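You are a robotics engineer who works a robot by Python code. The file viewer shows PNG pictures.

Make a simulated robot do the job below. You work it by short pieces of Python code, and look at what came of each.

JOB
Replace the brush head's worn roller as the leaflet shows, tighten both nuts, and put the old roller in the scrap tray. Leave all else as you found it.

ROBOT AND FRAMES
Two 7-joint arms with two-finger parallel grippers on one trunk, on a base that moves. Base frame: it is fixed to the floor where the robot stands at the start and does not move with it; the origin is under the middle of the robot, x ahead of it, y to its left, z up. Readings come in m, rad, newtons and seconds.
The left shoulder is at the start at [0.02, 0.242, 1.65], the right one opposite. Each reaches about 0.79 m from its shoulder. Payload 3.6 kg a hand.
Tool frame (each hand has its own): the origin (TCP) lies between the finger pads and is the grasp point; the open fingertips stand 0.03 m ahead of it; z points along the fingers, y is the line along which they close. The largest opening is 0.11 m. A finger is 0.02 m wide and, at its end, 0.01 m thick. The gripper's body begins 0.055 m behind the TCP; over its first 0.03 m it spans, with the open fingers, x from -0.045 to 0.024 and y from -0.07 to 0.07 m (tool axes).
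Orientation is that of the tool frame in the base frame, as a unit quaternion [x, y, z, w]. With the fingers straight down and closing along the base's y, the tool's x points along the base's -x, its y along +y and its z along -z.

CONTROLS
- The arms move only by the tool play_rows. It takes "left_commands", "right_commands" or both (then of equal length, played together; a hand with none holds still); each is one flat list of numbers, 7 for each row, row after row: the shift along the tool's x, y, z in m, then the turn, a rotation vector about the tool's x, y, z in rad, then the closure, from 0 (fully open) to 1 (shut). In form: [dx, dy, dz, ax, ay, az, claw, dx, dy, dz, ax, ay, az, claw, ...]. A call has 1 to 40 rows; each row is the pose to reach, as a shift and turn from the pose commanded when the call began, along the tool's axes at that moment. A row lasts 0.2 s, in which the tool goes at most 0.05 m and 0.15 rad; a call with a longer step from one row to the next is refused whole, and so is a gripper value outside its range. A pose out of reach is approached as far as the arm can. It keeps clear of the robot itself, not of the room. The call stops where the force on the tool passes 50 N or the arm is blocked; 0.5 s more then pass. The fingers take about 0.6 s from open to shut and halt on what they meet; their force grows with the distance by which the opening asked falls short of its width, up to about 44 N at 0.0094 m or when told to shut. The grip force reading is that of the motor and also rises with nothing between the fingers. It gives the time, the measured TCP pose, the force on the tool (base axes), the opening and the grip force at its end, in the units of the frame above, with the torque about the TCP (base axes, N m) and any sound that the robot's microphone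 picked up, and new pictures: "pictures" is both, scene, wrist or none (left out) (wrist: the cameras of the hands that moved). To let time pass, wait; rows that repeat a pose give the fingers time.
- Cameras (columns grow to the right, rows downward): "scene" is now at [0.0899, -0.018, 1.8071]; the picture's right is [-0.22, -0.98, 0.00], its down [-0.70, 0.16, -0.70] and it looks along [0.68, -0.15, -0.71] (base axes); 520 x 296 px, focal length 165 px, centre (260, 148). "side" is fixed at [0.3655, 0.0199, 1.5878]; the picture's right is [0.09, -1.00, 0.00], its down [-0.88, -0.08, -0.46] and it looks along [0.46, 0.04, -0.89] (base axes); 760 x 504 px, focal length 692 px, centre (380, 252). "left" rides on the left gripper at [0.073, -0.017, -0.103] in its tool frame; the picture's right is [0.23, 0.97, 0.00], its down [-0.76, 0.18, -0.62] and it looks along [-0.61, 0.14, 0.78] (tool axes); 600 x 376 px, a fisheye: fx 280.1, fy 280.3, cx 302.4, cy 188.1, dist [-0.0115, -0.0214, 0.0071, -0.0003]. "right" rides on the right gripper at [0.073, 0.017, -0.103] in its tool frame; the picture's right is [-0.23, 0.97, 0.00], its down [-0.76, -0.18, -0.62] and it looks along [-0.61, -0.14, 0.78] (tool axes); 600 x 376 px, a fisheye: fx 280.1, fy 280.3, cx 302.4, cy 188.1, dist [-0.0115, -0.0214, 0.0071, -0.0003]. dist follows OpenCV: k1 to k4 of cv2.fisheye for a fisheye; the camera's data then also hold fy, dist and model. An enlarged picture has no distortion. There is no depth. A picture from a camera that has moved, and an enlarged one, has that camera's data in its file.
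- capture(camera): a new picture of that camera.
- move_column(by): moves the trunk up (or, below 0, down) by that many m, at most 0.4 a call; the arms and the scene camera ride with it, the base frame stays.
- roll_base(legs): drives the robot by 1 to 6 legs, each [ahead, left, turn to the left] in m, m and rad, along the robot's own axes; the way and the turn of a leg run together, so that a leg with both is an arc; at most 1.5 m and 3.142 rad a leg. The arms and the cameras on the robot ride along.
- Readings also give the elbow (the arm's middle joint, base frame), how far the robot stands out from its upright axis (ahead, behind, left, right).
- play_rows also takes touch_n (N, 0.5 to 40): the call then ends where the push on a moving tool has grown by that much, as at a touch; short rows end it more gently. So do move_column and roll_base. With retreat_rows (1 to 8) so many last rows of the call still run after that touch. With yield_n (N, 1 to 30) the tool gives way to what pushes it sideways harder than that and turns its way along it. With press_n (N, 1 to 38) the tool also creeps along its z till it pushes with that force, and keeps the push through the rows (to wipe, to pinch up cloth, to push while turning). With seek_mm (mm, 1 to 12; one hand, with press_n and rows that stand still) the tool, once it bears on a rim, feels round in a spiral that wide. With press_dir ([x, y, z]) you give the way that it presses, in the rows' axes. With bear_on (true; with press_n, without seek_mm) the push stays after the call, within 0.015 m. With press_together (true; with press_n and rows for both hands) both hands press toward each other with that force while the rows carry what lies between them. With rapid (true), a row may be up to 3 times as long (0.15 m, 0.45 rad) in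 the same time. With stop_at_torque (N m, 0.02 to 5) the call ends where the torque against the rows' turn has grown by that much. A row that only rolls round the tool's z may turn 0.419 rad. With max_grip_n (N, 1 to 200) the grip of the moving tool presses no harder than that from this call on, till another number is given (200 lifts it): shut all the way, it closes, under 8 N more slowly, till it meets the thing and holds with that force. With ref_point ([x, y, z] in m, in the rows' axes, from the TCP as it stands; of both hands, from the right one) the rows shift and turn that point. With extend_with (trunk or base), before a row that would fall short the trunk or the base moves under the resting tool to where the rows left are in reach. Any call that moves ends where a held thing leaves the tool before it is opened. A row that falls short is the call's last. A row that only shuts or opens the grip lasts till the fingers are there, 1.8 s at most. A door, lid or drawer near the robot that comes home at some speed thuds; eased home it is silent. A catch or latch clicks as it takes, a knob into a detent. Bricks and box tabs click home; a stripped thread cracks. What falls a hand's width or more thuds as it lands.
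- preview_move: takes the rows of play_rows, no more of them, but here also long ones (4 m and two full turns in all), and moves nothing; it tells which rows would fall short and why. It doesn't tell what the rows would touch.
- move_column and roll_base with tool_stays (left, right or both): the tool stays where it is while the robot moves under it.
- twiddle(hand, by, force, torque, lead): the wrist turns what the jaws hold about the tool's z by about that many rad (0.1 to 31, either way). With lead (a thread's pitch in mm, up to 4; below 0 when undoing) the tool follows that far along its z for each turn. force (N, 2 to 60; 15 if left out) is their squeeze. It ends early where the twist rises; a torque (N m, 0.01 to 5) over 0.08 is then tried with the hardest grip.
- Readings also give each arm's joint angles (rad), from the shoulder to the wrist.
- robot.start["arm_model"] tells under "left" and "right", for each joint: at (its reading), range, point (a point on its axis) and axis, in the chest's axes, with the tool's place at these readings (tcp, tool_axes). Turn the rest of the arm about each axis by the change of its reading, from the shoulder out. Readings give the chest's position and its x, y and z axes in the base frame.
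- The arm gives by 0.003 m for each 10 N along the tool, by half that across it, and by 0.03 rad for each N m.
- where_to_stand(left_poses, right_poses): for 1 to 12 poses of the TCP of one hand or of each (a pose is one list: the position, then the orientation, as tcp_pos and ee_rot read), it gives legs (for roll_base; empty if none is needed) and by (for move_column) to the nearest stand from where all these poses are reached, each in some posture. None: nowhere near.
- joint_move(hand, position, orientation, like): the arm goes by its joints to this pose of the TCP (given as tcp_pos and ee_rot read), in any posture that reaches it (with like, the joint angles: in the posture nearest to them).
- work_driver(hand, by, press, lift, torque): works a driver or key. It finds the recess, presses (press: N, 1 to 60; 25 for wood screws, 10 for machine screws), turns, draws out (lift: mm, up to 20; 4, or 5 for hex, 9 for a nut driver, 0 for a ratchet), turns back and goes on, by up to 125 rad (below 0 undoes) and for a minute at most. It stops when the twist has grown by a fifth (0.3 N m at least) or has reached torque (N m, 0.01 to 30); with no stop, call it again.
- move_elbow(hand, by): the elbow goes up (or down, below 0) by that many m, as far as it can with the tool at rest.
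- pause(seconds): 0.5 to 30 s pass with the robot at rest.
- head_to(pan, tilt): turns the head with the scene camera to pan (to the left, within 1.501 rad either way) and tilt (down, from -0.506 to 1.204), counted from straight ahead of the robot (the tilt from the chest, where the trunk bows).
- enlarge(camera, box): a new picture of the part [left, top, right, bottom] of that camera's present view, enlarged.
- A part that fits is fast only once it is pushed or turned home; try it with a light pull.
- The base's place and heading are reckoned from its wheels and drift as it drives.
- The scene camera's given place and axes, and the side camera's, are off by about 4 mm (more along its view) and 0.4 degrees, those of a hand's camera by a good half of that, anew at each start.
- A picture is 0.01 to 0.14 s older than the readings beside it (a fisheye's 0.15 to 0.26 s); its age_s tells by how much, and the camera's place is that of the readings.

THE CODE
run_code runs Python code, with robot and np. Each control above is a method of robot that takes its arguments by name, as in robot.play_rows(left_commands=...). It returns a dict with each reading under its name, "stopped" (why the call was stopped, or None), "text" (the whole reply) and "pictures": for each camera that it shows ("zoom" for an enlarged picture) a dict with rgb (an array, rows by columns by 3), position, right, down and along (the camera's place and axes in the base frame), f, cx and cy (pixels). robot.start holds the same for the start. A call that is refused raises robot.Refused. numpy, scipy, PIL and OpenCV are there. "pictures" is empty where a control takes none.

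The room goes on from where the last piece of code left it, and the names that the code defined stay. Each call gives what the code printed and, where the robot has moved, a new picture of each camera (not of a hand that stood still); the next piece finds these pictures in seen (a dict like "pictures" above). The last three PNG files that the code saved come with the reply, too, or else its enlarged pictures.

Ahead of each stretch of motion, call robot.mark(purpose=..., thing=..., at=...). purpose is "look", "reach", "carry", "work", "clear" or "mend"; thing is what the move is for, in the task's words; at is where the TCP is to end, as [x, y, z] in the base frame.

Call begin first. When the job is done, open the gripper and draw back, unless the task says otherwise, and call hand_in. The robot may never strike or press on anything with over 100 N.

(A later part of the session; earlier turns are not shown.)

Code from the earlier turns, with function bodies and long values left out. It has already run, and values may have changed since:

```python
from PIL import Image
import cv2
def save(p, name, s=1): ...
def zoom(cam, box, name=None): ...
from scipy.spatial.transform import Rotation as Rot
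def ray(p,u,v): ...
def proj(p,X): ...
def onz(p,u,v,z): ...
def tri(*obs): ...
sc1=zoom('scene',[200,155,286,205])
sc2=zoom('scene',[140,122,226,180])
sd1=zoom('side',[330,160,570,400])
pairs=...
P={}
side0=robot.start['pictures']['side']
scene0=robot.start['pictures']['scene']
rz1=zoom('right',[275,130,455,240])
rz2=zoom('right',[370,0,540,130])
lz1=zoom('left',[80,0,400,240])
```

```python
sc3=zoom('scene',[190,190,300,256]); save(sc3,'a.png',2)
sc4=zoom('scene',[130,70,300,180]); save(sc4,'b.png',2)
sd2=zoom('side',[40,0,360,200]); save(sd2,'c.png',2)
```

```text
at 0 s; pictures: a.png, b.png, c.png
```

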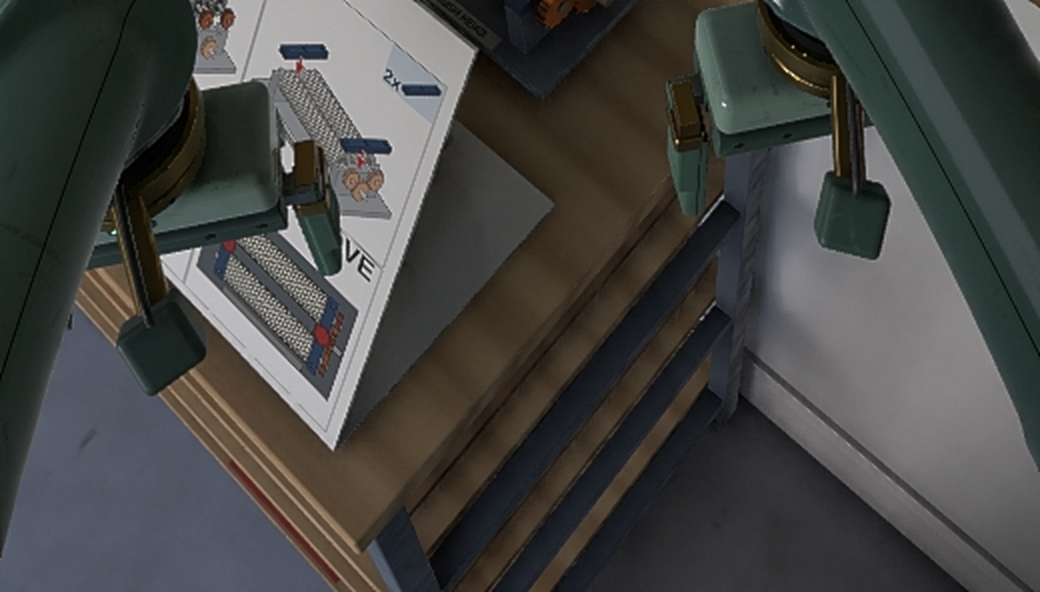

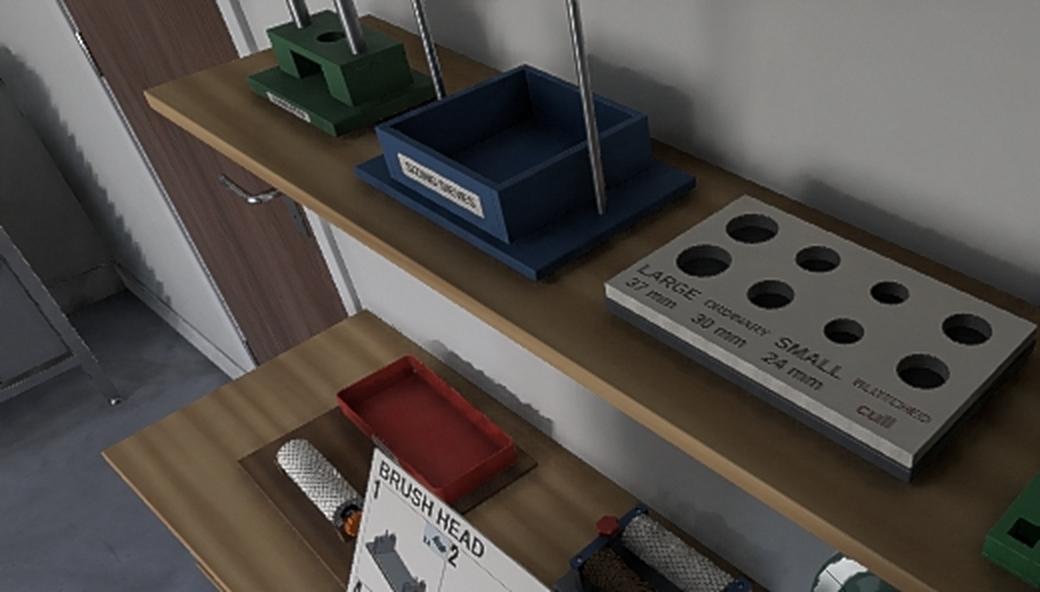

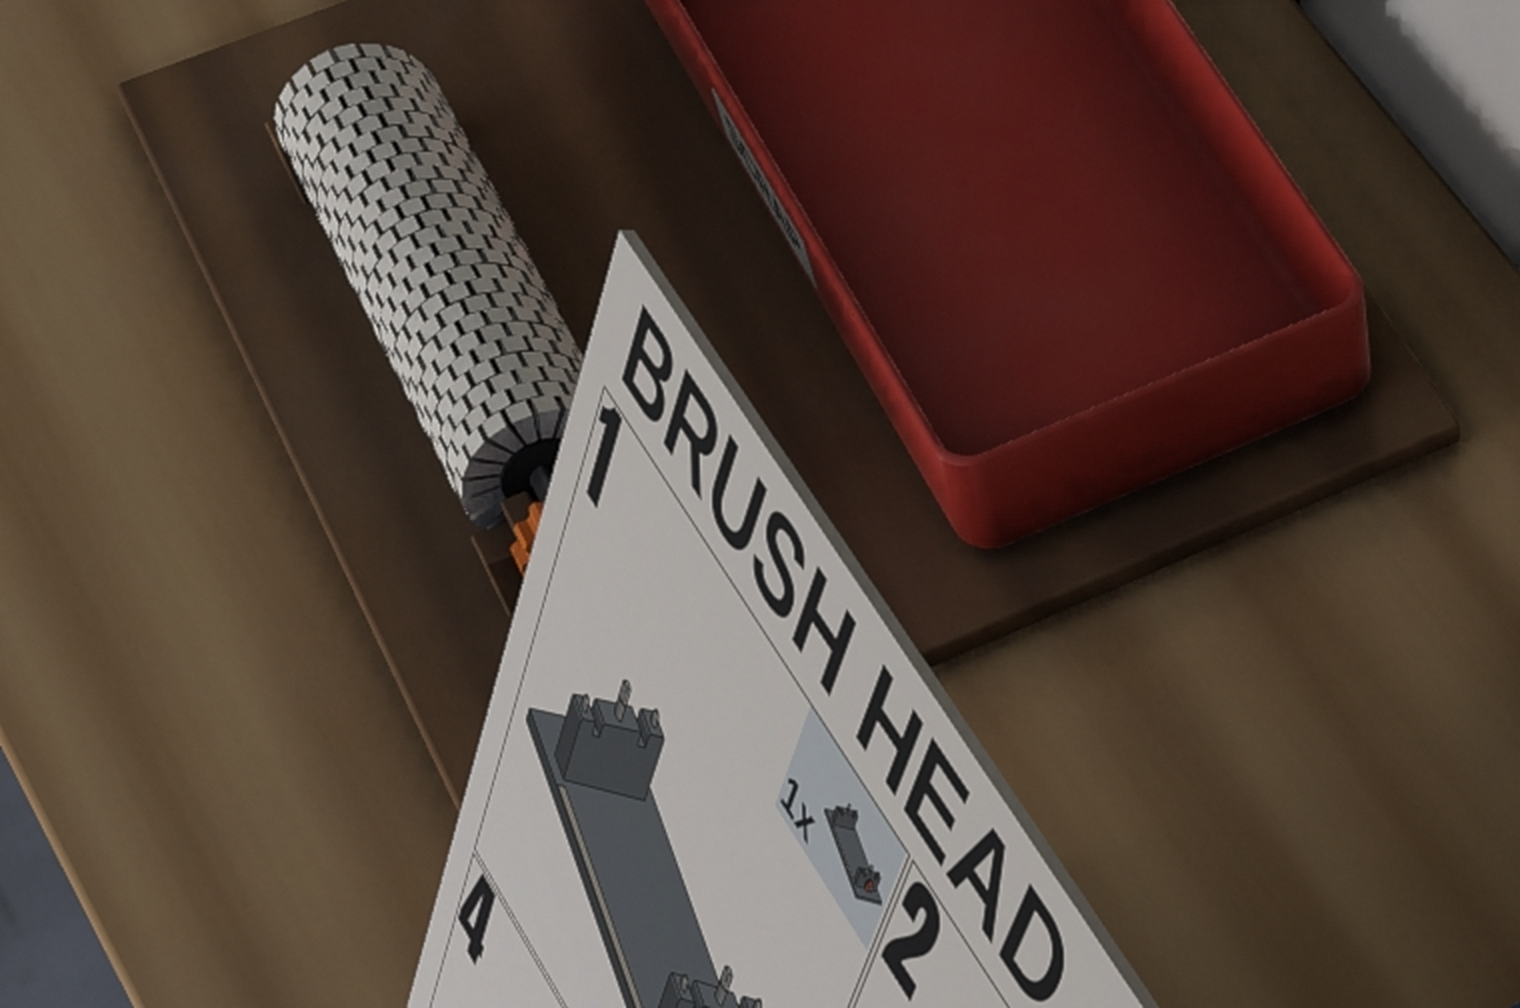

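```python
from scipy.optimize import least_squares
camof={'sc1':'scene','sc2':'scene','sc3':'scene','sc4':'scene','sd1':'side','sd2':'side','side0':'side','rz1':'right','rz2':'right','lz1':'left'}
OBS={k:[('sc1',*a),('sd1',*b)] for k,(a,b) in pairs.items()}
OBS['plate_near_front'].append(('rz1',744,418)); OBS['plate_near_back'].append(('rz1',370,733)); OBS['h_near_front'].append(('rz1',827,686))
OBS['axF']=[('sc1',602,426),('sd1',894,803),('rz1',706,644)]
OBS['axC']=[('sc1',660,415),('sd1',1011,806),('rz1',569,649)]
OBS['axB']=[('sc1',683,340),('sd1',1103,671)]
OBS['t_nb']=[('side0',1270,776),('rz1',67,612),('lz1',303,779)]
OBS['t_nf']=[('sc3',359,545),('rz2',385,762),('lz1',882,436)]
OBS['foot']=[('side0',890,935),('sc3',553,205),('rz1',749,155),('rz2',85,1159),('lz1',604,701)]
OBS['l_tR']=[('side0',858,859),('sc1',486,481)]
OBS['l_tL']=[('sd2',620,231),('sc2',573,319)]
OBS['l_bR']=[('sc3',334,449),('rz2',385,884),('lz1',878,553)]
OBS['l_bL']=[('side0',228,511),('lz1',1090,1025)]
OBS['l_x']=[('side0',519,766),('lz1',876,921)]
OBS['m_ff']=[('sd2',119,86),('sc2',311,344)]
OBS['m_nb']=[('sd2',1459,425),('sc2',880,348)]
levels=[['nutFar','nutNear'],['h_far_front','h_far_back','h_near_front','h_near_back'],['plate_far_front','plate_near_front','plate_near_back'],['axF','axB'],['t_nb','t_nf'],['l_tR','l_tL'],['l_bR','l_bL'],['m_ff','m_nb']]
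def corr(p,c):
    q=dict(p); R=Rot.from_rotvec(c[3:]).as_matrix()
    q['position']=p['position']+c[:3]
    for k in ['right','down','along']: q[k]=R@p[k]
    return q
cams=['scene','side','right','left']; names=list(OBS)
G=globals()
x0=np.concatenate([np.zeros(24)]+[tri(*[(G[i],u/2,v/2) for i,u,v in OBS[n]])[0] for n in names])
def res(x):
    C={c:x[6*i:6*i+6] for i,c in enumerate(cams)}; X={n:x[24+3*i:27+3*i] for i,n in enumerate(names)}
    im={i:corr(G[i],C[c]) for i,c in camof.items()}
    r=[]
    for n in names:
        for i,u,v in OBS[n]: r+=list((proj(im[i],X[n])-np.array([u,v])/2)/0.8)
    for L in levels:
        for a in L[1:]: r.append((X[a][2]-X[L[0]][2])/0.0005)
    for c in cams:
        s=1 if c in('scene','side') else .55
        r+=list(C[c][:3]/(0.003*s))+list(C[c][3:]/(0.005*s))
    return np.array(r)
s=least_squares(res,x0,loss='soft_l1')
print(s.cost)
CC={c:s.x[6*i:6*i+6] for i,c in enumerate(cams)}; P={n:s.x[24+3*i:27+3*i] for i,n in enumerate(names)}
for c in cams: print(c,CC[c])
cov=np.linalg.inv(s.jac.T@s.jac)
for i,n in enumerate(names): print(n,P[n],np.sqrt(np.diag(cov)[24+3*i:27+3*i]),[np.round(proj(corr(G[j],CC[camof[j]]),P[n])-np.array([u,v])/2,1).tolist() for j,u,v in OBS[n]])
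```

```text
14.706605369742931
scene [-0.0007  0.0035  0.0006  0.0012  0.0013  0.0073]
side [ 0.0006 -0.0001  0.      0.0006 -0.0011 -0.0007]
right [ 0.0002  0.0003  0.0013  0.0016 -0.0009  0.0015]
left [-0.0002 -0.0011 -0.0018 -0.0006  0.0013 -0.003 ]
nutFar [0.7932 0.0294 0.9299] [0.0045 0.0019 0.0057] [[-0.3, 0.3], [0.1, -0.1]]
nutNear [ 0.6535 -0.0772  0.9299] [0.0034 0.0018 0.0057] [[-0.1, -0.0], [0.1, 0.0]]
h_far_front [0.7624 0.0693 0.9125] [0.0031 0.0019 0.0035] [[-0.2, 0.0], [0.1, -0.0]]
h_far_back [ 0.8225 -0.0101  0.9125] [0.0035 0.0019 0.0036] [[0.2, -0.3], [-0.1, 0.1]]
h_near_front [ 0.6223 -0.0371  0.9125] [0.0024 0.0016 0.0035] [[0.1, 0.3], [-0.2, 0.1], [-0.1, 0.3]]
h_near_back [ 0.683  -0.1169  0.9125] [0.0028 0.0018 0.0036] [[0.4, 0.3], [-0.1, -0.2]]
plate_far_front [0.7755 0.1102 0.8489] [0.0034 0.0021 0.0041] [[-0.3, 0.3], [0.2, -0.1]]
plate_near_front [ 0.5788 -0.04    0.8486] [0.0024 0.0017 0.0041] [[0.0, 0.1], [0.5, 0.4], [0.7, 0.7]]
plate_near_back [ 0.6689 -0.158   0.8491] [0.003  0.0019 0.0041] [[0.0, 0.5], [-0.1, -1.2], [-0.4, -1.2]]
axF [ 0.6155 -0.0641  0.896 ] [0.0027 0.0017 0.0039] [[-0.4, -1.2], [-1.0, 1.0], [-0.9, 0.6]]
axC [ 0.6249 -0.0969  0.8771] [0.0026 0.0017 0.0038] [[0.2, -0.1], [0.3, -0.2], [0.4, -0.4]]
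axB [ 0.6561 -0.1167  0.896 ] [0.0027 0.0018 0.0039] [[0.8, -0.4], [-0.3, 0.1]]
t_nb [ 0.6089 -0.2411  0.8389] [0.0026 0.0023 0.0038] [[0.1, 0.2], [0.3, 0.3], [-0.2, -0.3]]
t_nf [0.336  0.1061 0.839 ] [0.0015 0.0018 0.0038] [[-1.0, -0.0], [-0.8, -0.5], [-0.1, 0.3]]
foot [ 0.5048 -0.0361  0.8418] [0.002  0.0016 0.0039] [[0.5, -0.3], [0.5, -0.6], [0.4, -0.1], [-0.3, -0.0], [0.4, -0.6]]
l_tR [ 0.4805 -0.004   1.1037] [0.0022 0.0015 0.0045] [[0.2, 0.1], [-0.2, -0.1]]
l_tL [0.8105 0.2555 1.1037] [0.0051 0.003  0.0045] [[0.1, -0.1], [-0.1, 0.6]]
l_bR [0.386  0.1143 0.8479] [0.0016 0.0018 0.0038] [[0.2, -0.1], [0.0, -0.3], [-0.0, 0.3]]
l_bL [0.7147 0.3723 0.8479] [0.0033 0.0031 0.0038] [[0.0, -0.1], [0.0, -0.2]]
l_x [0.5425 0.1482 0.9631] [0.0025 0.0019 0.0041] [[-0.2, -0.1], [-0.3, -0.1]]
m_ff [1.0919 0.5485 0.8456] [0.0119 0.0084 0.0115] [[0.1, 0.0], [-0.1, 0.0]]
m_nb [0.9956 0.1223 0.8456] [0.0102 0.0028 0.0115] [[-0.1, 0.1], [0.2, -0.3]]
at 0 s; pictures: none, as the robot has not moved
```

```python
O=np.array([*P['t_nb'][:2],0]); d=P['t_nf']-P['t_nb']; angB=np.arctan2(d[1],d[0])-np.pi/2
RB=Rot.from_euler('z',angB).as_matrix()
toB=lambda X: RB.T@(np.array(X)-O); frB=lambda X: RB@np.array(X)+O
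print(np.degrees(angB))
for n in names: print(n,toB(P[n]))
cs=lambda i: corr(G[i],CC[camof[i]])
for n,(i,u,v,z) in {'t_ff':('sc2',53,328,.839),'t_fb':('sc2',553,55,.839),'tray nf bottom':('sd2',975,549,.846),'tray nb bottom':('sd2',1375,390,.846),
 'tray ff rim':('sc2',497,217,.886),'tray fb rim':('sc2',639,139,.886),'tray nf rim':('sc2',692,400,.886),'tray nb rim':('sc2',840,308,.886),'tray nf rim sd':('sd2',950,468,.886),
 'skirt1':('sc3',745,392,0),'skirt2':('sc3',968,590,0),'skirt3':('lz1',338,0,0),'skirt4':('lz1',675,545,0),
 'wheel':('lz1',980,278,.06),'wheel2':('lz1',1048,262,.1),'wheel3':('lz1',700,195,.08),'base':('lz1',850,243,.2),'base2':('lz1',960,265,.2),'base3':('lz1',1065,175,.2),'base4':('lz1',1100,30,.2),'base5':('lz1',700,178,.2),'base6':('lz1',610,0,.2)}.items():
    X=onz(cs(i),u/2,v/2,z); print(n,X,toB(X))
# shelf front edge: rays in the v-z plane
for n,(i,u,v) in {'sc top far':('sc4',146,92),'sc top':('sc4',935,590),'sc bot':('sc4',885,590),'sc backcorner':('sc4',370,15),'sd top1':('side0',770,0),'sd top2':('side0',1519,750),'sd bot1':('side0',718,0),'sd bot2':('side0',1519,838)}.items():
    o,dd=ray(cs(i),u/2,v/2); o=toB(o); dd=RB.T@dd
    print(n,[(z,np.round((o+dd*(z-o[2])/dd[2])[:2],3).tolist()) for z in (1.35,1.38,1.41,1.44)])
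print(toB([0,0,0]))
```

```text
38.16431332270152
nutFar [0.3121 0.0988 0.9299]
nutNear [0.1364 0.1013 0.9299]
h_far_front [0.3125 0.1492 0.9125]
h_far_back [0.3108 0.0496 0.9125]
h_near_front [0.1366 0.1521 0.9125]
h_near_back [0.1351 0.0518 0.9125]
plate_far_front [0.3481 0.1732 0.8489]
plate_near_front [0.1006 0.1767 0.8486]
plate_near_back [0.0986 0.0282 0.8491]
axF [0.1146 0.1351 0.896 ]
axC [0.1017 0.1035 0.8771]
axB [0.1141 0.0686 0.896 ]
t_nb [0.     0.     0.8389]
t_nf [0.     0.4416 0.839 ]
foot [0.0449 0.2255 0.8418]
l_tR [0.0456 0.2658 1.1037]
l_tL [0.4654 0.2659 1.1037]
l_bR [0.0443 0.4171 0.8479]
l_bL [0.4622 0.4169 0.8479]
l_x [0.1884 0.3471 0.9631]
m_ff [0.8677 0.3224 0.8456]
m_nb [0.5286 0.0468 0.8456]
t_ff [1.1592 0.7517 0.839 ] [1.0461 0.4405 0.839 ]
t_fb [1.4303 0.4032 0.839 ] [ 1.044 -0.001  0.839]
tray nf bottom [0.9383 0.2535 0.846 ] [0.5646 0.1854 0.846 ]
tray nb bottom [1.006  0.1479 0.846 ] [0.5526 0.0605 0.846 ]
tray ff rim [1.1615 0.407  0.886 ] [0.8349 0.1681 0.886 ]
tray fb rim [1.2341 0.3029 0.886 ] [0.8277 0.0414 0.886 ]
tray nf rim [0.9351 0.2495 0.886 ] [0.5596 0.1841 0.886 ]
tray nb rim [1.0038 0.1446 0.886 ] [0.5488 0.0592 0.886 ]
tray nf rim sd [0.9341 0.2526 0.886 ] [0.5608 0.1872 0.886 ]
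skirt1 [ 0.6081 -0.2306  0.    ] [0.0059 0.0087 0.    ]
skirt2 [ 0.3733 -0.4091  0.    ] [-0.289   0.0135  0.    ]
skirt3 [ 0.1198 -0.6088  0.    ] [-0.6118  0.0131  0.    ]
skirt4 [ 0.6056 -0.2286  0.    ] [0.0051 0.0119 0.    ]
wheel [0.1841 0.1777 0.06  ] [-0.0752  0.5918  0.06  ]
wheel2 [0.1556 0.2545 0.1   ] [-0.0501  0.6697  0.1   ]
wheel3 [ 0.1921 -0.1769  0.08  ] [-0.288  0.308  0.08 ]
base [0.2048 0.0194 0.2   ] [-0.1567  0.4545  0.2   ]
base2 [0.1944 0.1451 0.2   ] [-0.0873  0.5598  0.2   ]
base3 [0.1021 0.2368 0.2   ] [-0.1031  0.6889  0.2   ]
base4 [0.0037 0.2352 0.2   ] [-0.1815  0.7484  0.2   ]
base5 [ 0.192  -0.1467  0.2   ] [-0.2694  0.3318  0.2   ]
base6 [ 0.0926 -0.2345  0.2   ] [-0.4019  0.3242  0.2   ]
sc top far [(1.35, [0.888, 0.197]), (1.38, [0.812, 0.217]), (1.41, [0.737, 0.237]), (1.44, [0.661, 0.256])]
sc top [(1.35, [-0.155, 0.198]), (1.38, [-0.163, 0.218]), (1.41, [-0.17, 0.238]), (1.44, [-0.178, 0.257])]
sc bot [(1.35, [-0.132, 0.218]), (1.38, [-0.141, 0.236]), (1.41, [-0.15, 0.254]), (1.44, [-0.159, 0.273])]
sc backcorner [(1.35, [0.886, -0.092]), (1.38, [0.81, -0.053]), (1.41, [0.735, -0.014]), (1.44, [0.659, 0.025])]
sd top1 [(1.35, [0.186, 0.212]), (1.38, [0.159, 0.23]), (1.41, [0.131, 0.248]), (1.44, [0.104, 0.266])]
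sd top2 [(1.35, [-0.041, 0.202]), (1.38, [-0.039, 0.221]), (1.41, [-0.038, 0.241]), (1.44, [-0.037, 0.26])]
sd bot1 [(1.35, [0.193, 0.223]), (1.38, [0.165, 0.239]), (1.41, [0.137, 0.256]), (1.44, [0.108, 0.273])]
sd bot2 [(1.35, [-0.052, 0.214]), (1.38, [-0.049, 0.232]), (1.41, [-0.046, 0.25]), (1.44, [-0.043, 0.267])]
[-0.3297  0.5658  0.    ]
at 0 s; pictures: none, as the robot has not moved
```

```python
def Rdown(yaw):  # yaw in base frame; 0 = start orientation
    return Rot.from_euler('z',yaw)*Rot.from_quat([0,1,0,0])
def poseB(u,v,z,yawB): return list(frB([u,v,z]))+list(Rdown(angB+np.radians(yawB)).as_quat())
ps=[poseB(.136,.10,.95,-90),poseB(.312,.10,.95,-90),poseB(.224,.135,.91,0),poseB(.69,.115,.89,0),poseB(.70,.28,.90,0)]
for sel in ([0],[0,1,2],[3,4],[0,1,2,3,4]):
    r=robot.where_to_stand(right_poses=[ps[i] for i in sel]); print(sel,r['text'])
r=robot.where_to_stand(right_poses=ps[:3],left_poses=ps[3:]); print(r['text'])
r=robot.preview_move(right_commands=[-0.1,0,0,0,0,0,0]); print(r)
print([m for m in dir(robot) if not m.startswith('_')])
```

```text
[0] legs: [[0.075, 0.075, 0.0]]
by: -0.6
[0, 1, 2] legs: [[0.225, 0.375, 0.0]]
by: -0.6
[3, 4] legs: [[0.525, 0.6, 0.0]]
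by: -0.5
[0, 1, 2, 3, 4] legs: [[0.525, 0.6, 0.0]]
by: -0.5
legs: [[0.525, 0.6, 0.0], [0.0, 0.0, -1.047]]
by: -0.6
{'stopped': None, 'text': 'every row is in reach', 'every row is in reach': '', 'pictures': {}}
['Refused', 'start']
at 0 s; pictures: scene, side
```

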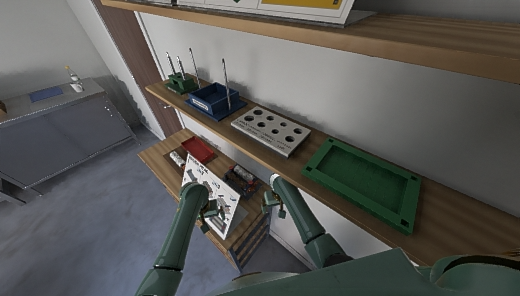

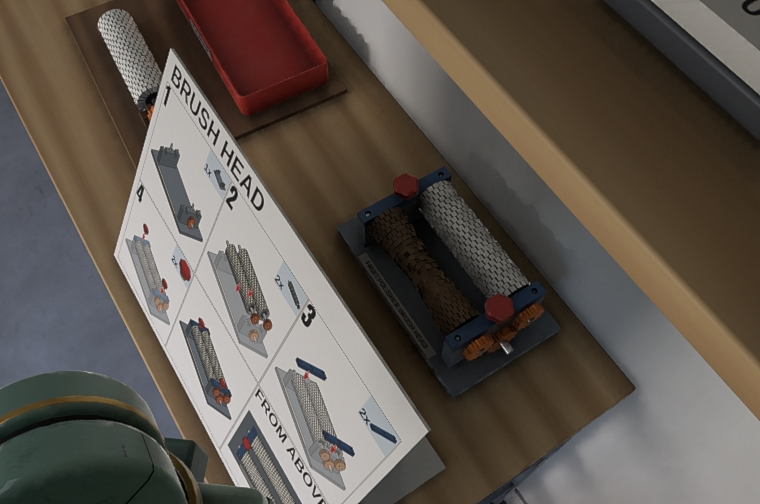

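```python
AM=robot.start['arm_model']
def fk(side,q):
    m=AM[side]; R=np.eye(3); t=np.zeros(3); pts=[]
    for i in range(7):
        p=np.array(m['point'][i]); pts.append(R@p+t)
        Ri=Rot.from_rotvec(np.array(m['axis'][i])*(q[i]-m['at'][i])).as_matrix()
        t=t+R@(p-Ri@p); R=R@Ri
    return R@np.array(m['tcp'])+t, R@np.array(m['tool_axes']).T, np.array(pts)
def ik(side,p,R,q0,w=0.01,extra=None):
    lo,hi=np.array(AM[side]['range']).T
    def f(q):
        a,b,pts=fk(side,q)
        r=[a-p,0.2*Rot.from_matrix(b@R.T).as_rotvec(),w*0.1*(q-q0)]
        if extra: r.append([extra(pts)])
        return np.concatenate(r)
    s=least_squares(f,np.clip(q0,lo+.021,hi-.021),bounds=(lo+.02,hi-.02))
    return s.x,np.linalg.norm(s.fun[:6])
def dleaf(X):
    a=np.array([.417,.848]);b=np.array([.264,1.104]); t=np.clip((X[1:]-a)@(b-a)/((b-a)@(b-a)),0,1)
    return np.hypot(np.linalg.norm(X[1:]-a-t*(b-a)),max(.044-X[0],0,X[0]-.466))
def dshelf(X): return np.linalg.norm([max(X[1]-.25,0),max(1.39-X[2],0,X[2]-1.425),max(X[0]-.73,0)])
def clear(pts):
    S=[pts[1]+(pts[3]-pts[1])*t for t in np.linspace(0,1,15)]+[pts[3]+(pts[4]-pts[3])*t for t in np.linspace(0,1,6)]+[pts[4]+(pts[5]-pts[4])*t for t in np.linspace(0,1,15)]
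    return round(min(map(dleaf,S)),3),round(min(map(dshelf,S)),3)
def evalstand(u,v,hd,zc,targets,side='right',q=None):
    Rc=Rot.from_euler('z',hd,degrees=True).as_matrix(); c=np.array([u,v,zc]); q=np.array(AM[side]['at']) if q is None else q
    for n,(tu,tv,tz,yw) in targets.items():
        p=Rc.T@(np.array([tu,tv,tz])-c); R=Rc.T@Rdown(np.radians(yw)).as_matrix()
        q,e=ik(side,p,R,q); pts=fk(side,q)[2]@Rc.T+c
        print(f'{n:8s} err {e:.4f}',np.round(q,2),'elbow',np.round(pts[3],3),'clear',clear(pts))
T={'nutN':(.136,.10,.945,-90),'capN':(.136,.10,.932,-90),'nutF':(.312,.10,.945,-90),'roller':(.224,.135,.912,0),'set':(.45,.1,.875,-90),'tray':(.69,.115,.89,0),'new':(.70,.28,.89,0)}
for st in [(.42,.72,-38,1.40),(.42,.72,-38,1.45),(.38,.72,-38,1.38),(.36,.72,-20,1.42),(.15,.72,-38,1.45)]:
    print(st); evalstand(*st,T)
```

```text
(0.42, 0.72, -38, 1.4)
nutN     err 0.0000 [-0.14  0.53  0.94  1.28  1.09 -2.    0.62] elbow [0.161 0.388 1.144] clear (np.float64(0.021), np.float64(0.234))
capN     err 0.0000 [-0.14  0.53  0.92  1.23  1.06 -1.93  0.58] elbow [0.162 0.387 1.144] clear (np.float64(0.016), np.float64(0.234))
nutF     err 0.0000 [ 0.14  0.34  0.69  1.41  0.91 -2.15  0.94] elbow [0.261 0.384 1.118] clear (np.float64(0.005), np.float64(0.238))
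roller   err 0.0000 [-0.25  0.51  0.61  1.44  1.15 -1.86 -0.67] elbow [0.151 0.413 1.138] clear (np.float64(0.005), np.float64(0.245))
set      err 0.0000 [ 0.43  0.21  0.54  0.95  0.47 -1.71  0.87] elbow [0.354 0.364 1.136] clear (np.float64(0.002), np.float64(0.226))
tray     err 0.0398 [ 0.94  0.09  0.18  0.19  0.22 -1.2  -0.47] elbow [0.478 0.327 1.241] clear (np.float64(0.098), np.float64(0.163))
new      err 0.0210 [ 0.96 -0.12  0.11  0.05  0.17 -1.28 -0.17] elbow [0.521 0.378 1.246] clear (np.float64(0.158), np.float64(0.192))
(0.42, 0.72, -38, 1.45)
nutN     err 0.0000 [-0.15  0.57  0.82  1.08  1.03 -1.72  0.5 ] elbow [0.157 0.381 1.199] clear (np.float64(0.053), np.float64(0.206))
capN     err 0.0000 [-0.13  0.58  0.8   1.02  1.   -1.66  0.46] elbow [0.161 0.378 1.2  ] clear (np.float64(0.048), np.float64(0.204))
nutF     err 0.0000 [ 0.11  0.38  0.6   1.23  0.84 -1.87  0.84] elbow [0.249 0.38  1.171] clear (np.float64(0.036), np.float64(0.214))
roller   err 0.0000 [-0.23  0.56  0.47  1.25  1.09 -1.59 -0.77] elbow [0.151 0.4   1.193] clear (np.float64(0.031), np.float64(0.218))
set      err 0.0000 [ 0.5   0.31  0.34  0.59  0.49 -1.38  0.8 ] elbow [0.351 0.333 1.205] clear (np.float64(0.035), np.float64(0.178))
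tray     err 0.0618 [ 0.87  0.09  0.08  0.19  0.28 -1.04 -0.51] elbow [0.469 0.336 1.271] clear (np.float64(0.108), np.float64(0.145))
new      err 0.0006 [ 0.81 -0.12  0.03  0.19  0.2  -1.18 -0.21] elbow [0.501 0.394 1.258] clear (np.float64(0.157), np.float64(0.193))
(0.38, 0.72, -38, 1.38)
nutN     err 0.0000 [-0.07  0.48  0.92  1.4   1.1  -2.17  0.76] elbow [0.146 0.388 1.113] clear (np.float64(0.003), np.float64(0.245))
capN     err 0.0000 [-0.07  0.48  0.91  1.36  1.06 -2.09  0.72] elbow [0.145 0.389 1.113] clear (np.float64(0.001), np.float64(0.245))
nutF     err 0.0000 [ 0.22  0.29  0.66  1.45  0.9  -2.26  1.04] elbow [0.251 0.38  1.098] clear (np.float64(0.002), np.float64(0.245))
roller   err 0.0000 [-0.18  0.48  0.58  1.53  1.16 -2.   -0.53] elbow [0.13  0.409 1.111] clear (np.float64(0.005), np.float64(0.252))
set      err 0.0000 [ 0.49  0.19  0.46  0.94  0.48 -1.76  0.96] elbow [0.333 0.358 1.125] clear (np.float64(0.003), np.float64(0.232))
tray     err 0.0522 [ 0.99  0.05  0.12  0.19  0.26 -1.2  -0.42] elbow [0.451 0.332 1.233] clear (np.float64(0.081), np.float64(0.174))
new      err 0.0062 [ 1.01 -0.16  0.06  0.05  0.21 -1.28 -0.13] elbow [0.494 0.384 1.241] clear (np.float64(0.145), np.float64(0.2))
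(0.36, 0.72, -20, 1.42)
nutN     err 0.0000 [-0.46  0.4   1.2   1.34  1.17 -1.87  0.64] elbow [0.139 0.388 1.167] clear (np.float64(0.036), np.float64(0.209))
capN     err 0.0000 [-0.45  0.4   1.18  1.3   1.13 -1.82  0.6 ] elbow [0.142 0.386 1.166] clear (np.float64(0.029), np.float64(0.209))
nutF     err 0.0000 [-0.15  0.33  0.93  1.49  1.01 -2.06  1.01] elbow [0.23  0.377 1.134] clear (np.float64(0.015), np.float64(0.21))
roller   err 0.0000 [-0.54  0.39  0.85  1.5   1.17 -1.7  -0.65] elbow [0.129 0.4   1.169] clear (np.float64(0.02), np.float64(0.214))
set      err 0.0000 [ 0.25  0.26  0.82  1.06  0.51 -1.7   0.89] elbow [0.348 0.361 1.138] clear (np.float64(0.003), np.float64(0.204))
tray     err 0.0290 [ 0.86  0.3   0.39  0.19  0.2  -1.18 -0.45] elbow [0.487 0.306 1.25 ] clear (np.float64(0.107), np.float64(0.141))
new      err 0.0268 [ 0.91  0.09  0.29  0.05  0.13 -1.24 -0.14] elbow [0.53  0.362 1.253] clear (np.float64(0.16), np.float64(0.171))
(0.15, 0.72, -38, 1.45)
nutN     err 0.0000 [ 0.26  0.34  0.4   1.14  0.78 -1.85  1.  ] elbow [0.026 0.364 1.177] clear (np.float64(0.04), np.float64(0.204))
capN     err 0.0000 [ 0.27  0.35  0.38  1.08  0.76 -1.78  0.97] elbow [0.027 0.362 1.178] clear (np.float64(0.036), np.float64(0.202))
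nutF     err 0.0001 [ 0.82  0.23  0.12  0.36  0.48 -1.43  1.04] elbow [0.161 0.31  1.265] clear (np.float64(0.099), np.float64(0.133))
roller   err 0.0000 [ 0.36  0.4  -0.09  0.98  0.9  -1.61 -0.34] elbow [0.044 0.344 1.191] clear (np.float64(0.036), np.float64(0.189))
set      err 0.0910 [ 0.86  0.09 -0.08  0.19  0.39 -0.95  1.08] elbow [0.201 0.34  1.27 ] clear (np.float64(0.057), np.float64(0.148))
tray     err 0.2187 [ 0.96 -0.08 -0.34  0.19  0.43 -0.77 -0.3 ] elbow [0.251 0.378 1.296] clear (np.float64(0.052), np.float64(0.158))
new      err 0.1720 [ 0.92 -0.25 -0.34  0.19  0.34 -0.83 -0.09] elbow [0.271 0.429 1.29 ] clear (np.float64(0.099), np.float64(0.205))
at 0 s; pictures: none, as the robot has not moved
```

```python
def overlay(p,pts,name,s=2,lines=(),gain=1.0):
    im=np.clip(cv2.resize(p['rgb'],None,fx=s,fy=s,interpolation=cv2.INTER_CUBIC).astype(float)*gain,0,255).astype(np.uint8).copy()
    f=lambda X: tuple(np.round((proj(p,X)*s-.5)*16).astype(int).tolist())
    for X in pts: cv2.circle(im,f(X),40,(0,255,0),-1,cv2.LINE_AA,4)
    for L in lines:
        for a,b in zip(L[:-1],L[1:]): cv2.line(im,f(a),f(b),(255,255,0),1,cv2.LINE_AA,4)
    Image.fromarray(im).save(name)
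z=corr(zoom('scene',[240,160,400,290]),CC['scene'])
pts=fk('right',robot.start['right_joint angles'])[2]+robot.start['chest position']
L=[]
a,b=pts[4],pts[5]; a=a-(b-a)*0.5; n=np.cross(b-a,a-z['position']); n/=np.linalg.norm(n)
for r in (-.04,-.03,0,.03,.04): L.append([a+n*r,b+n*r])
overlay(z,pts[2:],'a.png',lines=L)
z=corr(zoom('scene',[110,170,250,296]),CC['scene'])
pts=fk('left',robot.start['left_joint angles'])[2]+robot.start['chest position']
L=[]
a,b=pts[4],pts[5]; a=a-(b-a)*0.5; n=np.cross(b-a,a-z['position']); n/=np.linalg.norm(n)
for r in (-.04,-.03,0,.03,.04): L.append([a+n*r,b+n*r])
overlay(z,pts[2:],'b.png',lines=L)
sd3=zoom('side',[435,275,561,375]); overlay(sd3,[],'c.png',gain=1.8)
```

```text
at 0 s; pictures: a.png, b.png, c.png
```

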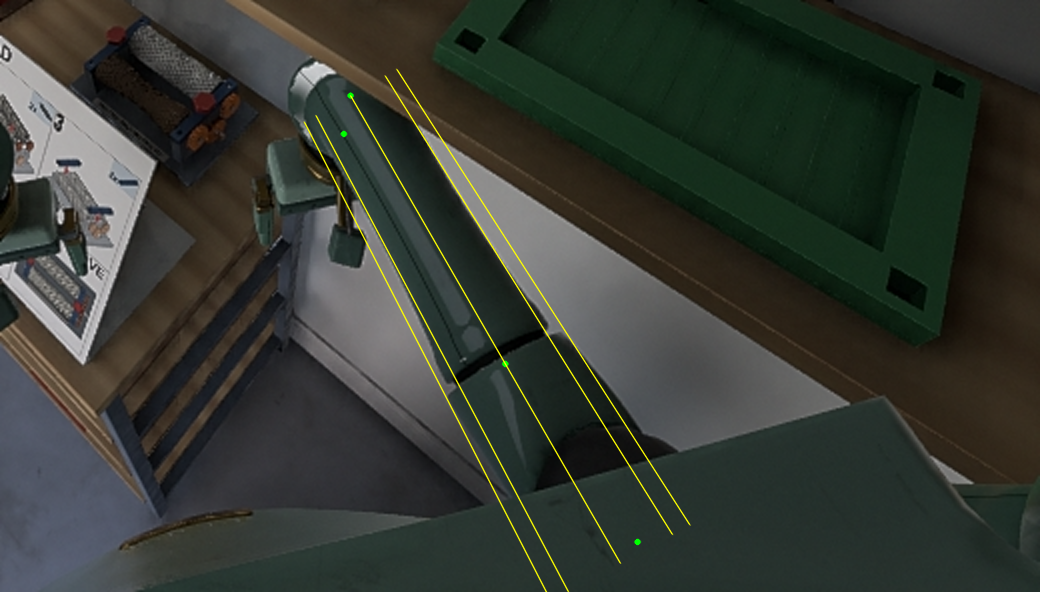

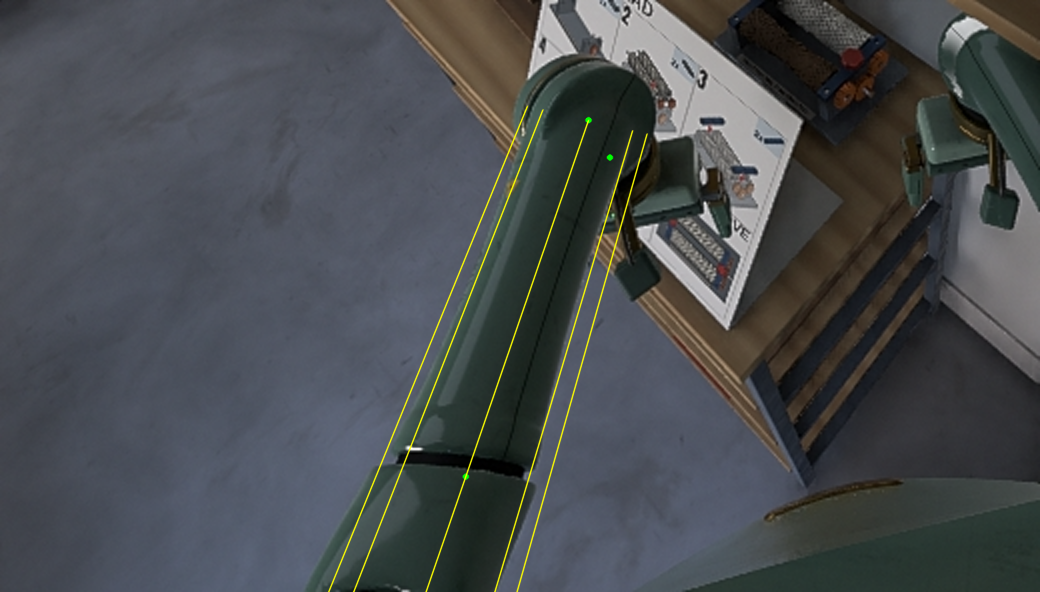

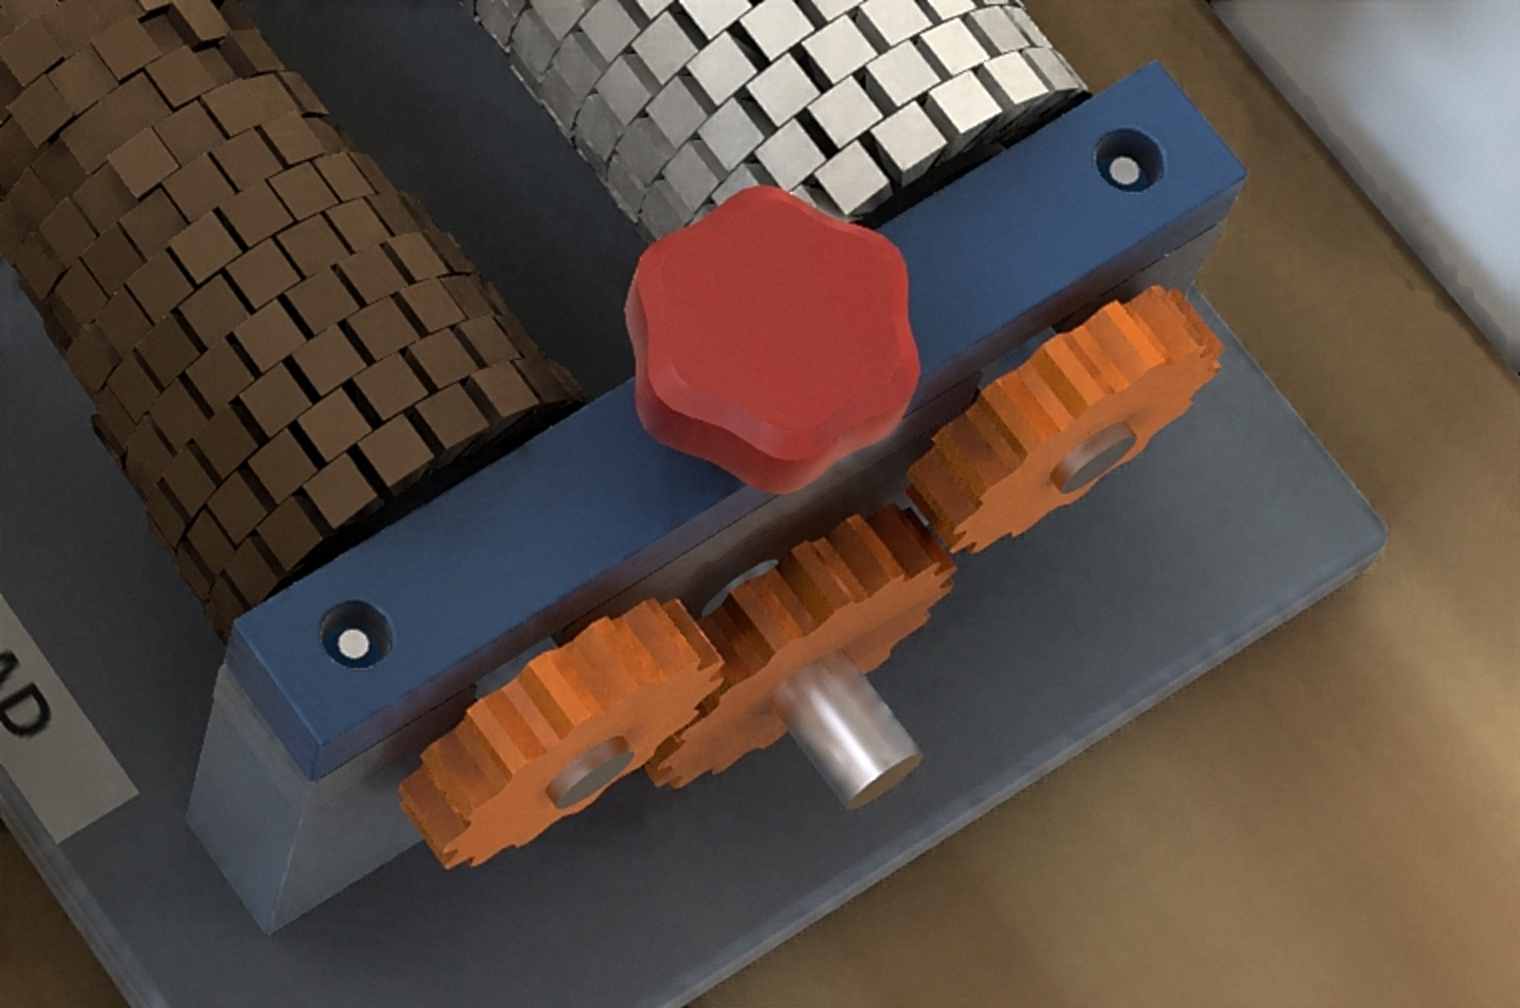

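```python
BOXN=[435,275,561,375]; BOXF=[345,155,465,245]
sd4=zoom('side',BOXF); overlay(sd4,[],'a.png',gain=1.8)
camof.update(sd3='side',sd4='side')
for n,(u,v,z) in {'cap c1':(236,620,.9125),'cap c2':(321,744,.9125),'cap c3':(1247,172,.9125),'cap c4':(1156,61,.9125),'hF':(356,634,.9125),'hB':(1130,160,.9125),
   'nut top':(772,321,.930),'block foot':(271,932,.849),'block foot2':(187,820,.849)}.items():
    print(n,toB(onz(cs('sd3'),u/2,v/2,z)))
def swivels(u,v,hd,zc,tg,side='right'):
    Rc=Rot.from_euler('z',hd,degrees=True).as_matrix(); c=np.array([u,v,zc])
    tu,tv,tz,yw=tg
    p=Rc.T@(np.array([tu,tv,tz])-c); R=Rc.T@Rdown(np.radians(yw)).as_matrix()
    S=np.array(AM[side]['point'][1]); W=p+[0,0,.19]; a=(W-S); D=np.linalg.norm(a); a/=D
    dn=np.array([0,0,-1.])-a*(-a[2]); dn/=np.linalg.norm(dn); out=np.cross(dn,a)*(1 if side=='right' else -1)
    o=[]; q=np.array(AM[side]['at'])
    if D>0.603: return round(D,3),None
    for sw in (0,30,60,90):
        n=-np.sin(np.radians(sw))*dn+np.cos(np.radians(sw))*out
        q,e=ik(side,p,R,q,extra=lambda pts:(pts[3]-S)@n); pts=fk(side,q)[2]@Rc.T+c
        o.append((sw,round(e,3),float(clear(pts)[0]),np.round(q,1).tolist()))
    return round(D,3),o
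T={'nutN':(.136,.10,.947,-90),'capN':(.136,.10,.933,-90),'nutF':(.312,.10,.947,-90),'capF':(.312,.10,.933,-90),'roller':(.224,.135,.914,0),'set':(.42,.1,.873,-90),'tray':(.68,.13,.895,0),'new':(.70,.28,.90,0)}
for st in [(.33,.725,-10,1.49),(.42,.73,-38,1.45)]:
    print(st)
    for n,t in T.items():
        D,o=swivels(*st,t); print(n,D,[x[:3] for x in o] if o else None, o[1][3] if o else '')
```

```text
cap c1 [0.1442 0.1612 0.9125]
cap c2 [0.1287 0.1617 0.9125]
cap c3 [0.1269 0.0423 0.9125]
cap c4 [0.1422 0.0422 0.9125]
hF [0.1363 0.1518 0.9125]
hB [0.1347 0.0518 0.9125]
nut top [0.1363 0.1016 0.93  ]
block foot [0.129  0.1608 0.849 ]
block foot2 [0.1445 0.1611 0.849 ]
(0.33, 0.725, -10, 1.49)
nutN 0.549 [(0, np.float64(0.0), 0.06), (30, np.float64(0.0), 0.067), (60, np.float64(0.0), 0.089), (90, np.float64(0.0), 0.12)] [-0.4, 0.3, 1.5, 1.0, 0.9, -1.6, 0.3]
capN 0.558 [(0, np.float64(0.0), 0.056), (30, np.float64(0.0), 0.062), (60, np.float64(0.0), 0.082), (90, np.float64(0.0), 0.111)] [-0.3, 0.4, 1.5, 1.0, 0.9, -1.6, 0.3]
nutF 0.522 [(0, np.float64(0.0), 0.049), (30, np.float64(0.0), 0.059), (60, np.float64(0.0), 0.092), (90, np.float64(0.0), 0.136)] [-0.2, 0.3, 1.0, 1.2, 0.9, -1.7, 0.8]
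capF 0.531 [(0, np.float64(0.0), 0.043), (30, np.float64(0.0), 0.054), (60, np.float64(0.0), 0.085), (90, np.float64(0.0), 0.128)] [-0.2, 0.3, 1.0, 1.2, 0.9, -1.6, 0.8]
roller 0.527 [(0, np.float64(0.0), 0.026), (30, np.float64(0.0), 0.032), (60, np.float64(0.0), 0.053), (90, np.float64(0.0), 0.085)] [-0.3, 0.2, 1.2, 1.2, 0.8, -1.6, -1.0]
set 0.585 [(0, np.float64(0.0), 0.04), (30, np.float64(0.0), 0.052), (60, np.float64(0.0), 0.077), (90, np.float64(0.0), 0.106)] [0.1, 0.5, 0.6, 0.7, 0.7, -1.3, 0.8]
tray 0.654 None 
new 0.597 [(0, np.float64(0.0), 0.146), (30, np.float64(0.0), 0.131), (60, np.float64(0.0), 0.132), (90, np.float64(0.0), 0.147)] [0.6, 0.3, -0.3, 0.5, 0.8, -1.2, 0.0]
(0.42, 0.73, -38, 1.45)
nutN 0.551 [(0, np.float64(0.0), 0.045), (30, np.float64(0.0), 0.053), (60, np.float64(0.0), 0.078), (90, np.float64(0.0), 0.111)] [-0.1, 0.6, 0.9, 1.0, 1.0, -1.7, 0.5]
capN 0.559 [(0, np.float64(0.0), 0.04), (30, np.float64(0.0), 0.048), (60, np.float64(0.0), 0.071), (90, np.float64(0.0), 0.103)] [-0.1, 0.6, 0.8, 1.0, 0.9, -1.7, 0.4]
nutF 0.531 [(0, np.float64(0.0), 0.036), (30, np.float64(0.0), 0.046), (60, np.float64(0.0), 0.08), (90, np.float64(0.0), 0.126)] [0.1, 0.5, 0.4, 1.2, 1.0, -1.8, 0.9]
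capF 0.539 [(0, np.float64(0.0), 0.03), (30, np.float64(0.0), 0.041), (60, np.float64(0.0), 0.073), (90, np.float64(0.0), 0.118)] [0.1, 0.5, 0.4, 1.1, 0.9, -1.7, 0.9]
roller 0.527 [(0, np.float64(0.0), 0.012), (30, np.float64(0.0), 0.019), (60, np.float64(0.0), 0.043), (90, np.float64(0.0), 0.078)] [-0.1, 0.4, 0.7, 1.2, 0.9, -1.7, -0.9]
set 0.592 [(0, np.float64(0.0), 0.032), (30, np.float64(0.0), 0.042), (60, np.float64(0.0), 0.063), (90, np.float64(0.0), 0.09)] [0.5, 0.5, 0.0, 0.6, 0.8, -1.3, 0.8]
tray 0.668 None 
new 0.602 [(0, np.float64(0.0), 0.154), (30, np.float64(0.001), 0.16), (60, np.float64(0.001), 0.16), (90, np.float64(0.001), 0.16)] [0.8, -0.1, -0.1, 0.2, 0.4, -1.2, -0.2]
at 0 s; pictures: a.png
```

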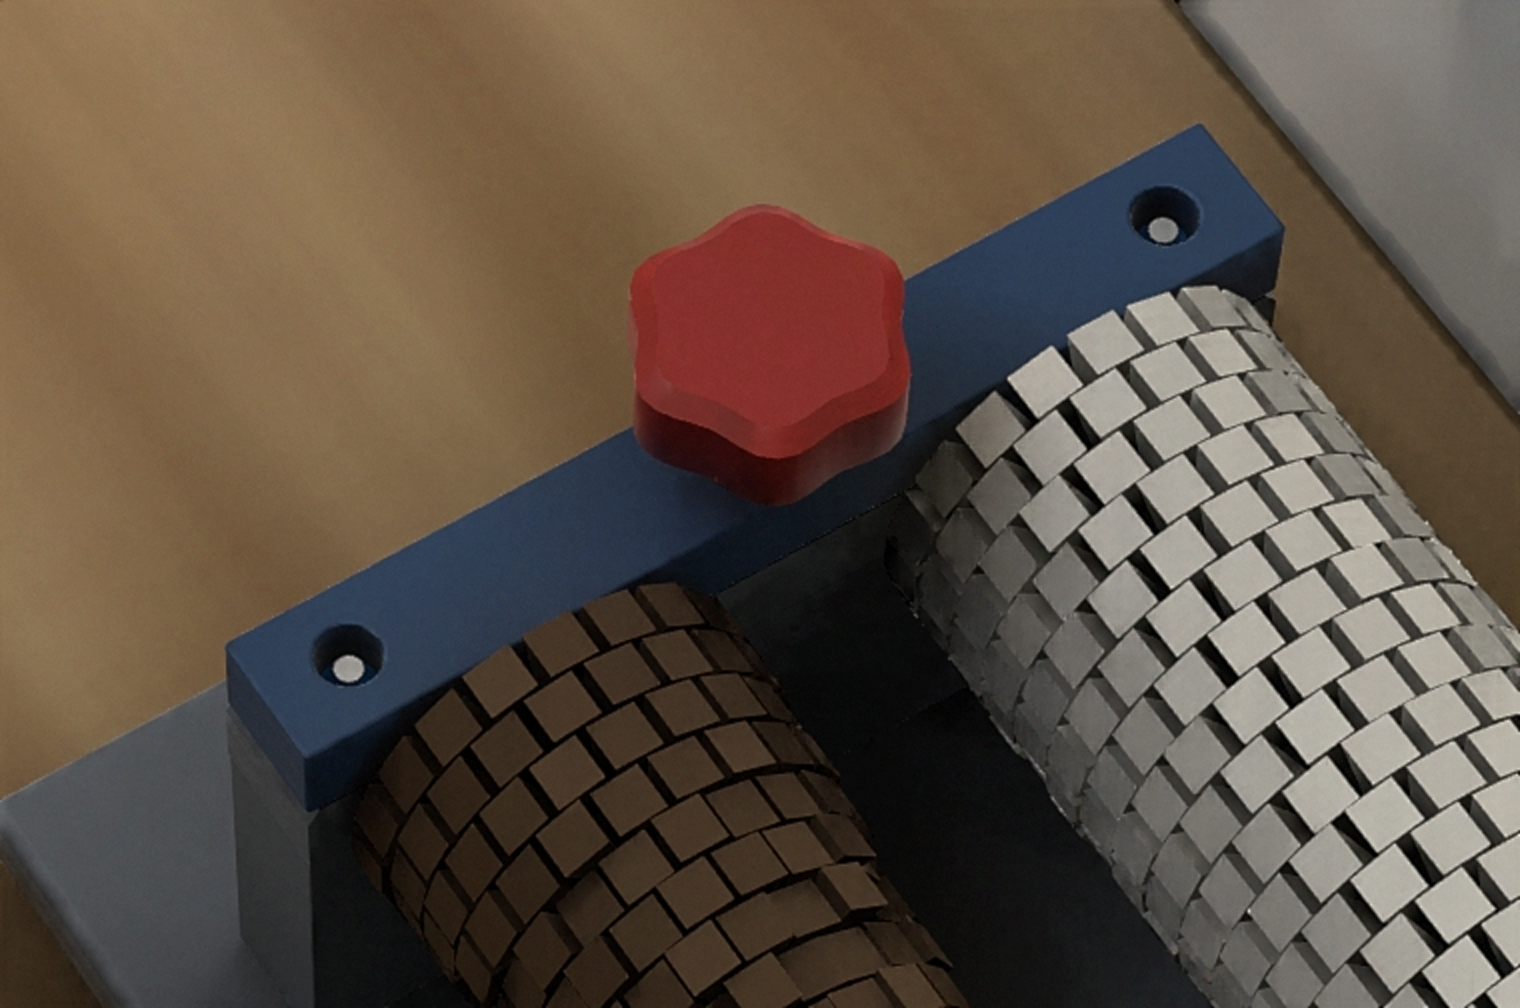

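```python
S=dict(robot.start)
def upd(r,show=True):
    for k,v in r.items():
        if k!='pictures': S[k]=v
    if show: print(r['text'])
    return r
def leg_to(u,v,hdB):
    x,y,h=S['robot x, y, heading']; X=frB([u,v,0]); dh=angB+np.radians(hdB)-h
    d=Rot.from_euler('z',-(h+dh/2)).apply([X[0]-x,X[1]-y,0])/np.sinc(dh/2/np.pi)
    return [float(d[0]),float(d[1]),float(dh)]
robot.mark(purpose='reach',thing='brush head nut',at=frB([.312,.099,.947]).tolist())
l=leg_to(-.22,.755,-15); print(l)
r=upd(robot.roll_base(legs=[l]))
print(toB([*S['robot x, y, heading'][:2],0]),toB(S['right_tcp_pos']))
```

```text
[0.01604644365050527, 0.21948092471093583, 0.40629353644472926]
t: 4.0
left_tcp_pos: [0.2745, 0.4958, 1.1348]
left_ee_rot: [-0.201, 0.98, 0.0, 0.0]
left_contact_force: [-0.2, 0.4, 1.0]
left_torque: [-0.03, 0.01, 0.01]
left_opening: 0.1099
left_gripper_force: 0.1
left_joint angles: [0.211, -0.049, -0.288, 1.367, 0.639, -1.927, 0.916]
left_elbow: [-0.0098, 0.458, 1.3527]
right_tcp_pos: [0.3821, 0.2239, 1.1365]
right_ee_rot: [-0.201, 0.98, 0.0, 0.0]
right_contact_force: [-0.1, 0.3, 0.5]
right_torque: [0.01, -0.03, 0.01]
right_opening: 0.11
right_gripper_force: 0.1
right_joint angles: [0.171, -0.016, -0.258, 1.428, 0.665, -1.951, 0.894]
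right_elbow: [0.1541, 0.0497, 1.3462]
trunk travel left (down, up): [-0.763, 0.0]
robot x, y, heading: [-0.0292, 0.2185, 0.404]
stands out: [0.448, 0.301, 0.297, 0.296]
chest position: [-0.0299, 0.2177, 1.6498]
chest axes: [[0.9189, 0.3946, 0.0009], [-0.3946, 0.9189, 0.0003], [-0.0008, -0.0006, 1.0]]
head pan, tilt: [-0.222, 0.792]
[-0.2177  0.7556  0.    ] [0.109  0.5057 1.1365]
at 4 s; pictures: scene, right, left, side
```

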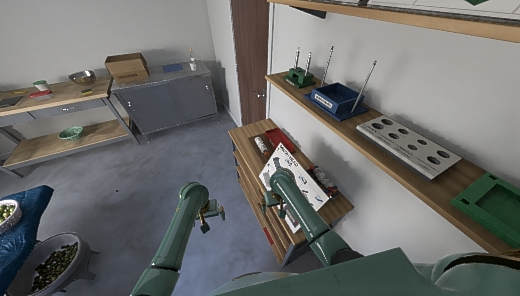

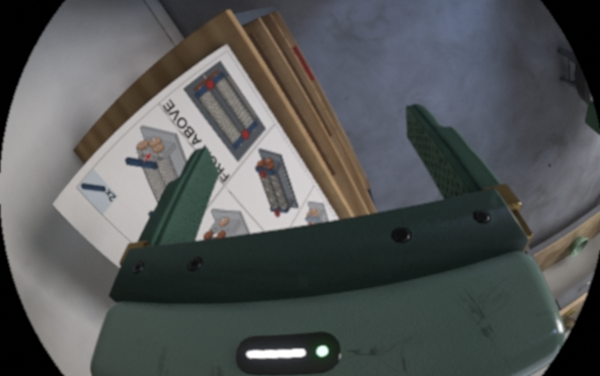

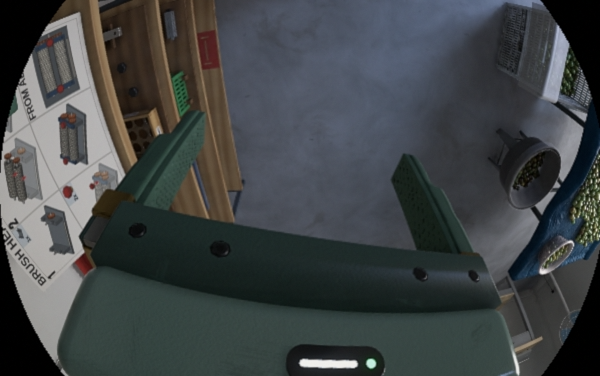

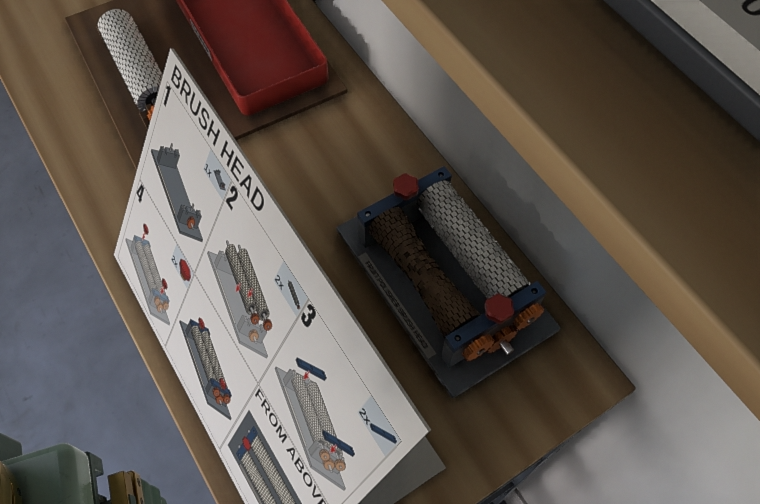

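```python
print(seen['side']['position'])
lz2=zoom('left',[100,0,450,200]); save(lz2,'a.png',2)
sc5=zoom('scene',[215,110,365,275]); save(sc5,'b.png',2)
```

```text
[0.3655 0.0199 1.5878]
at 4 s; pictures: a.png, b.png
```

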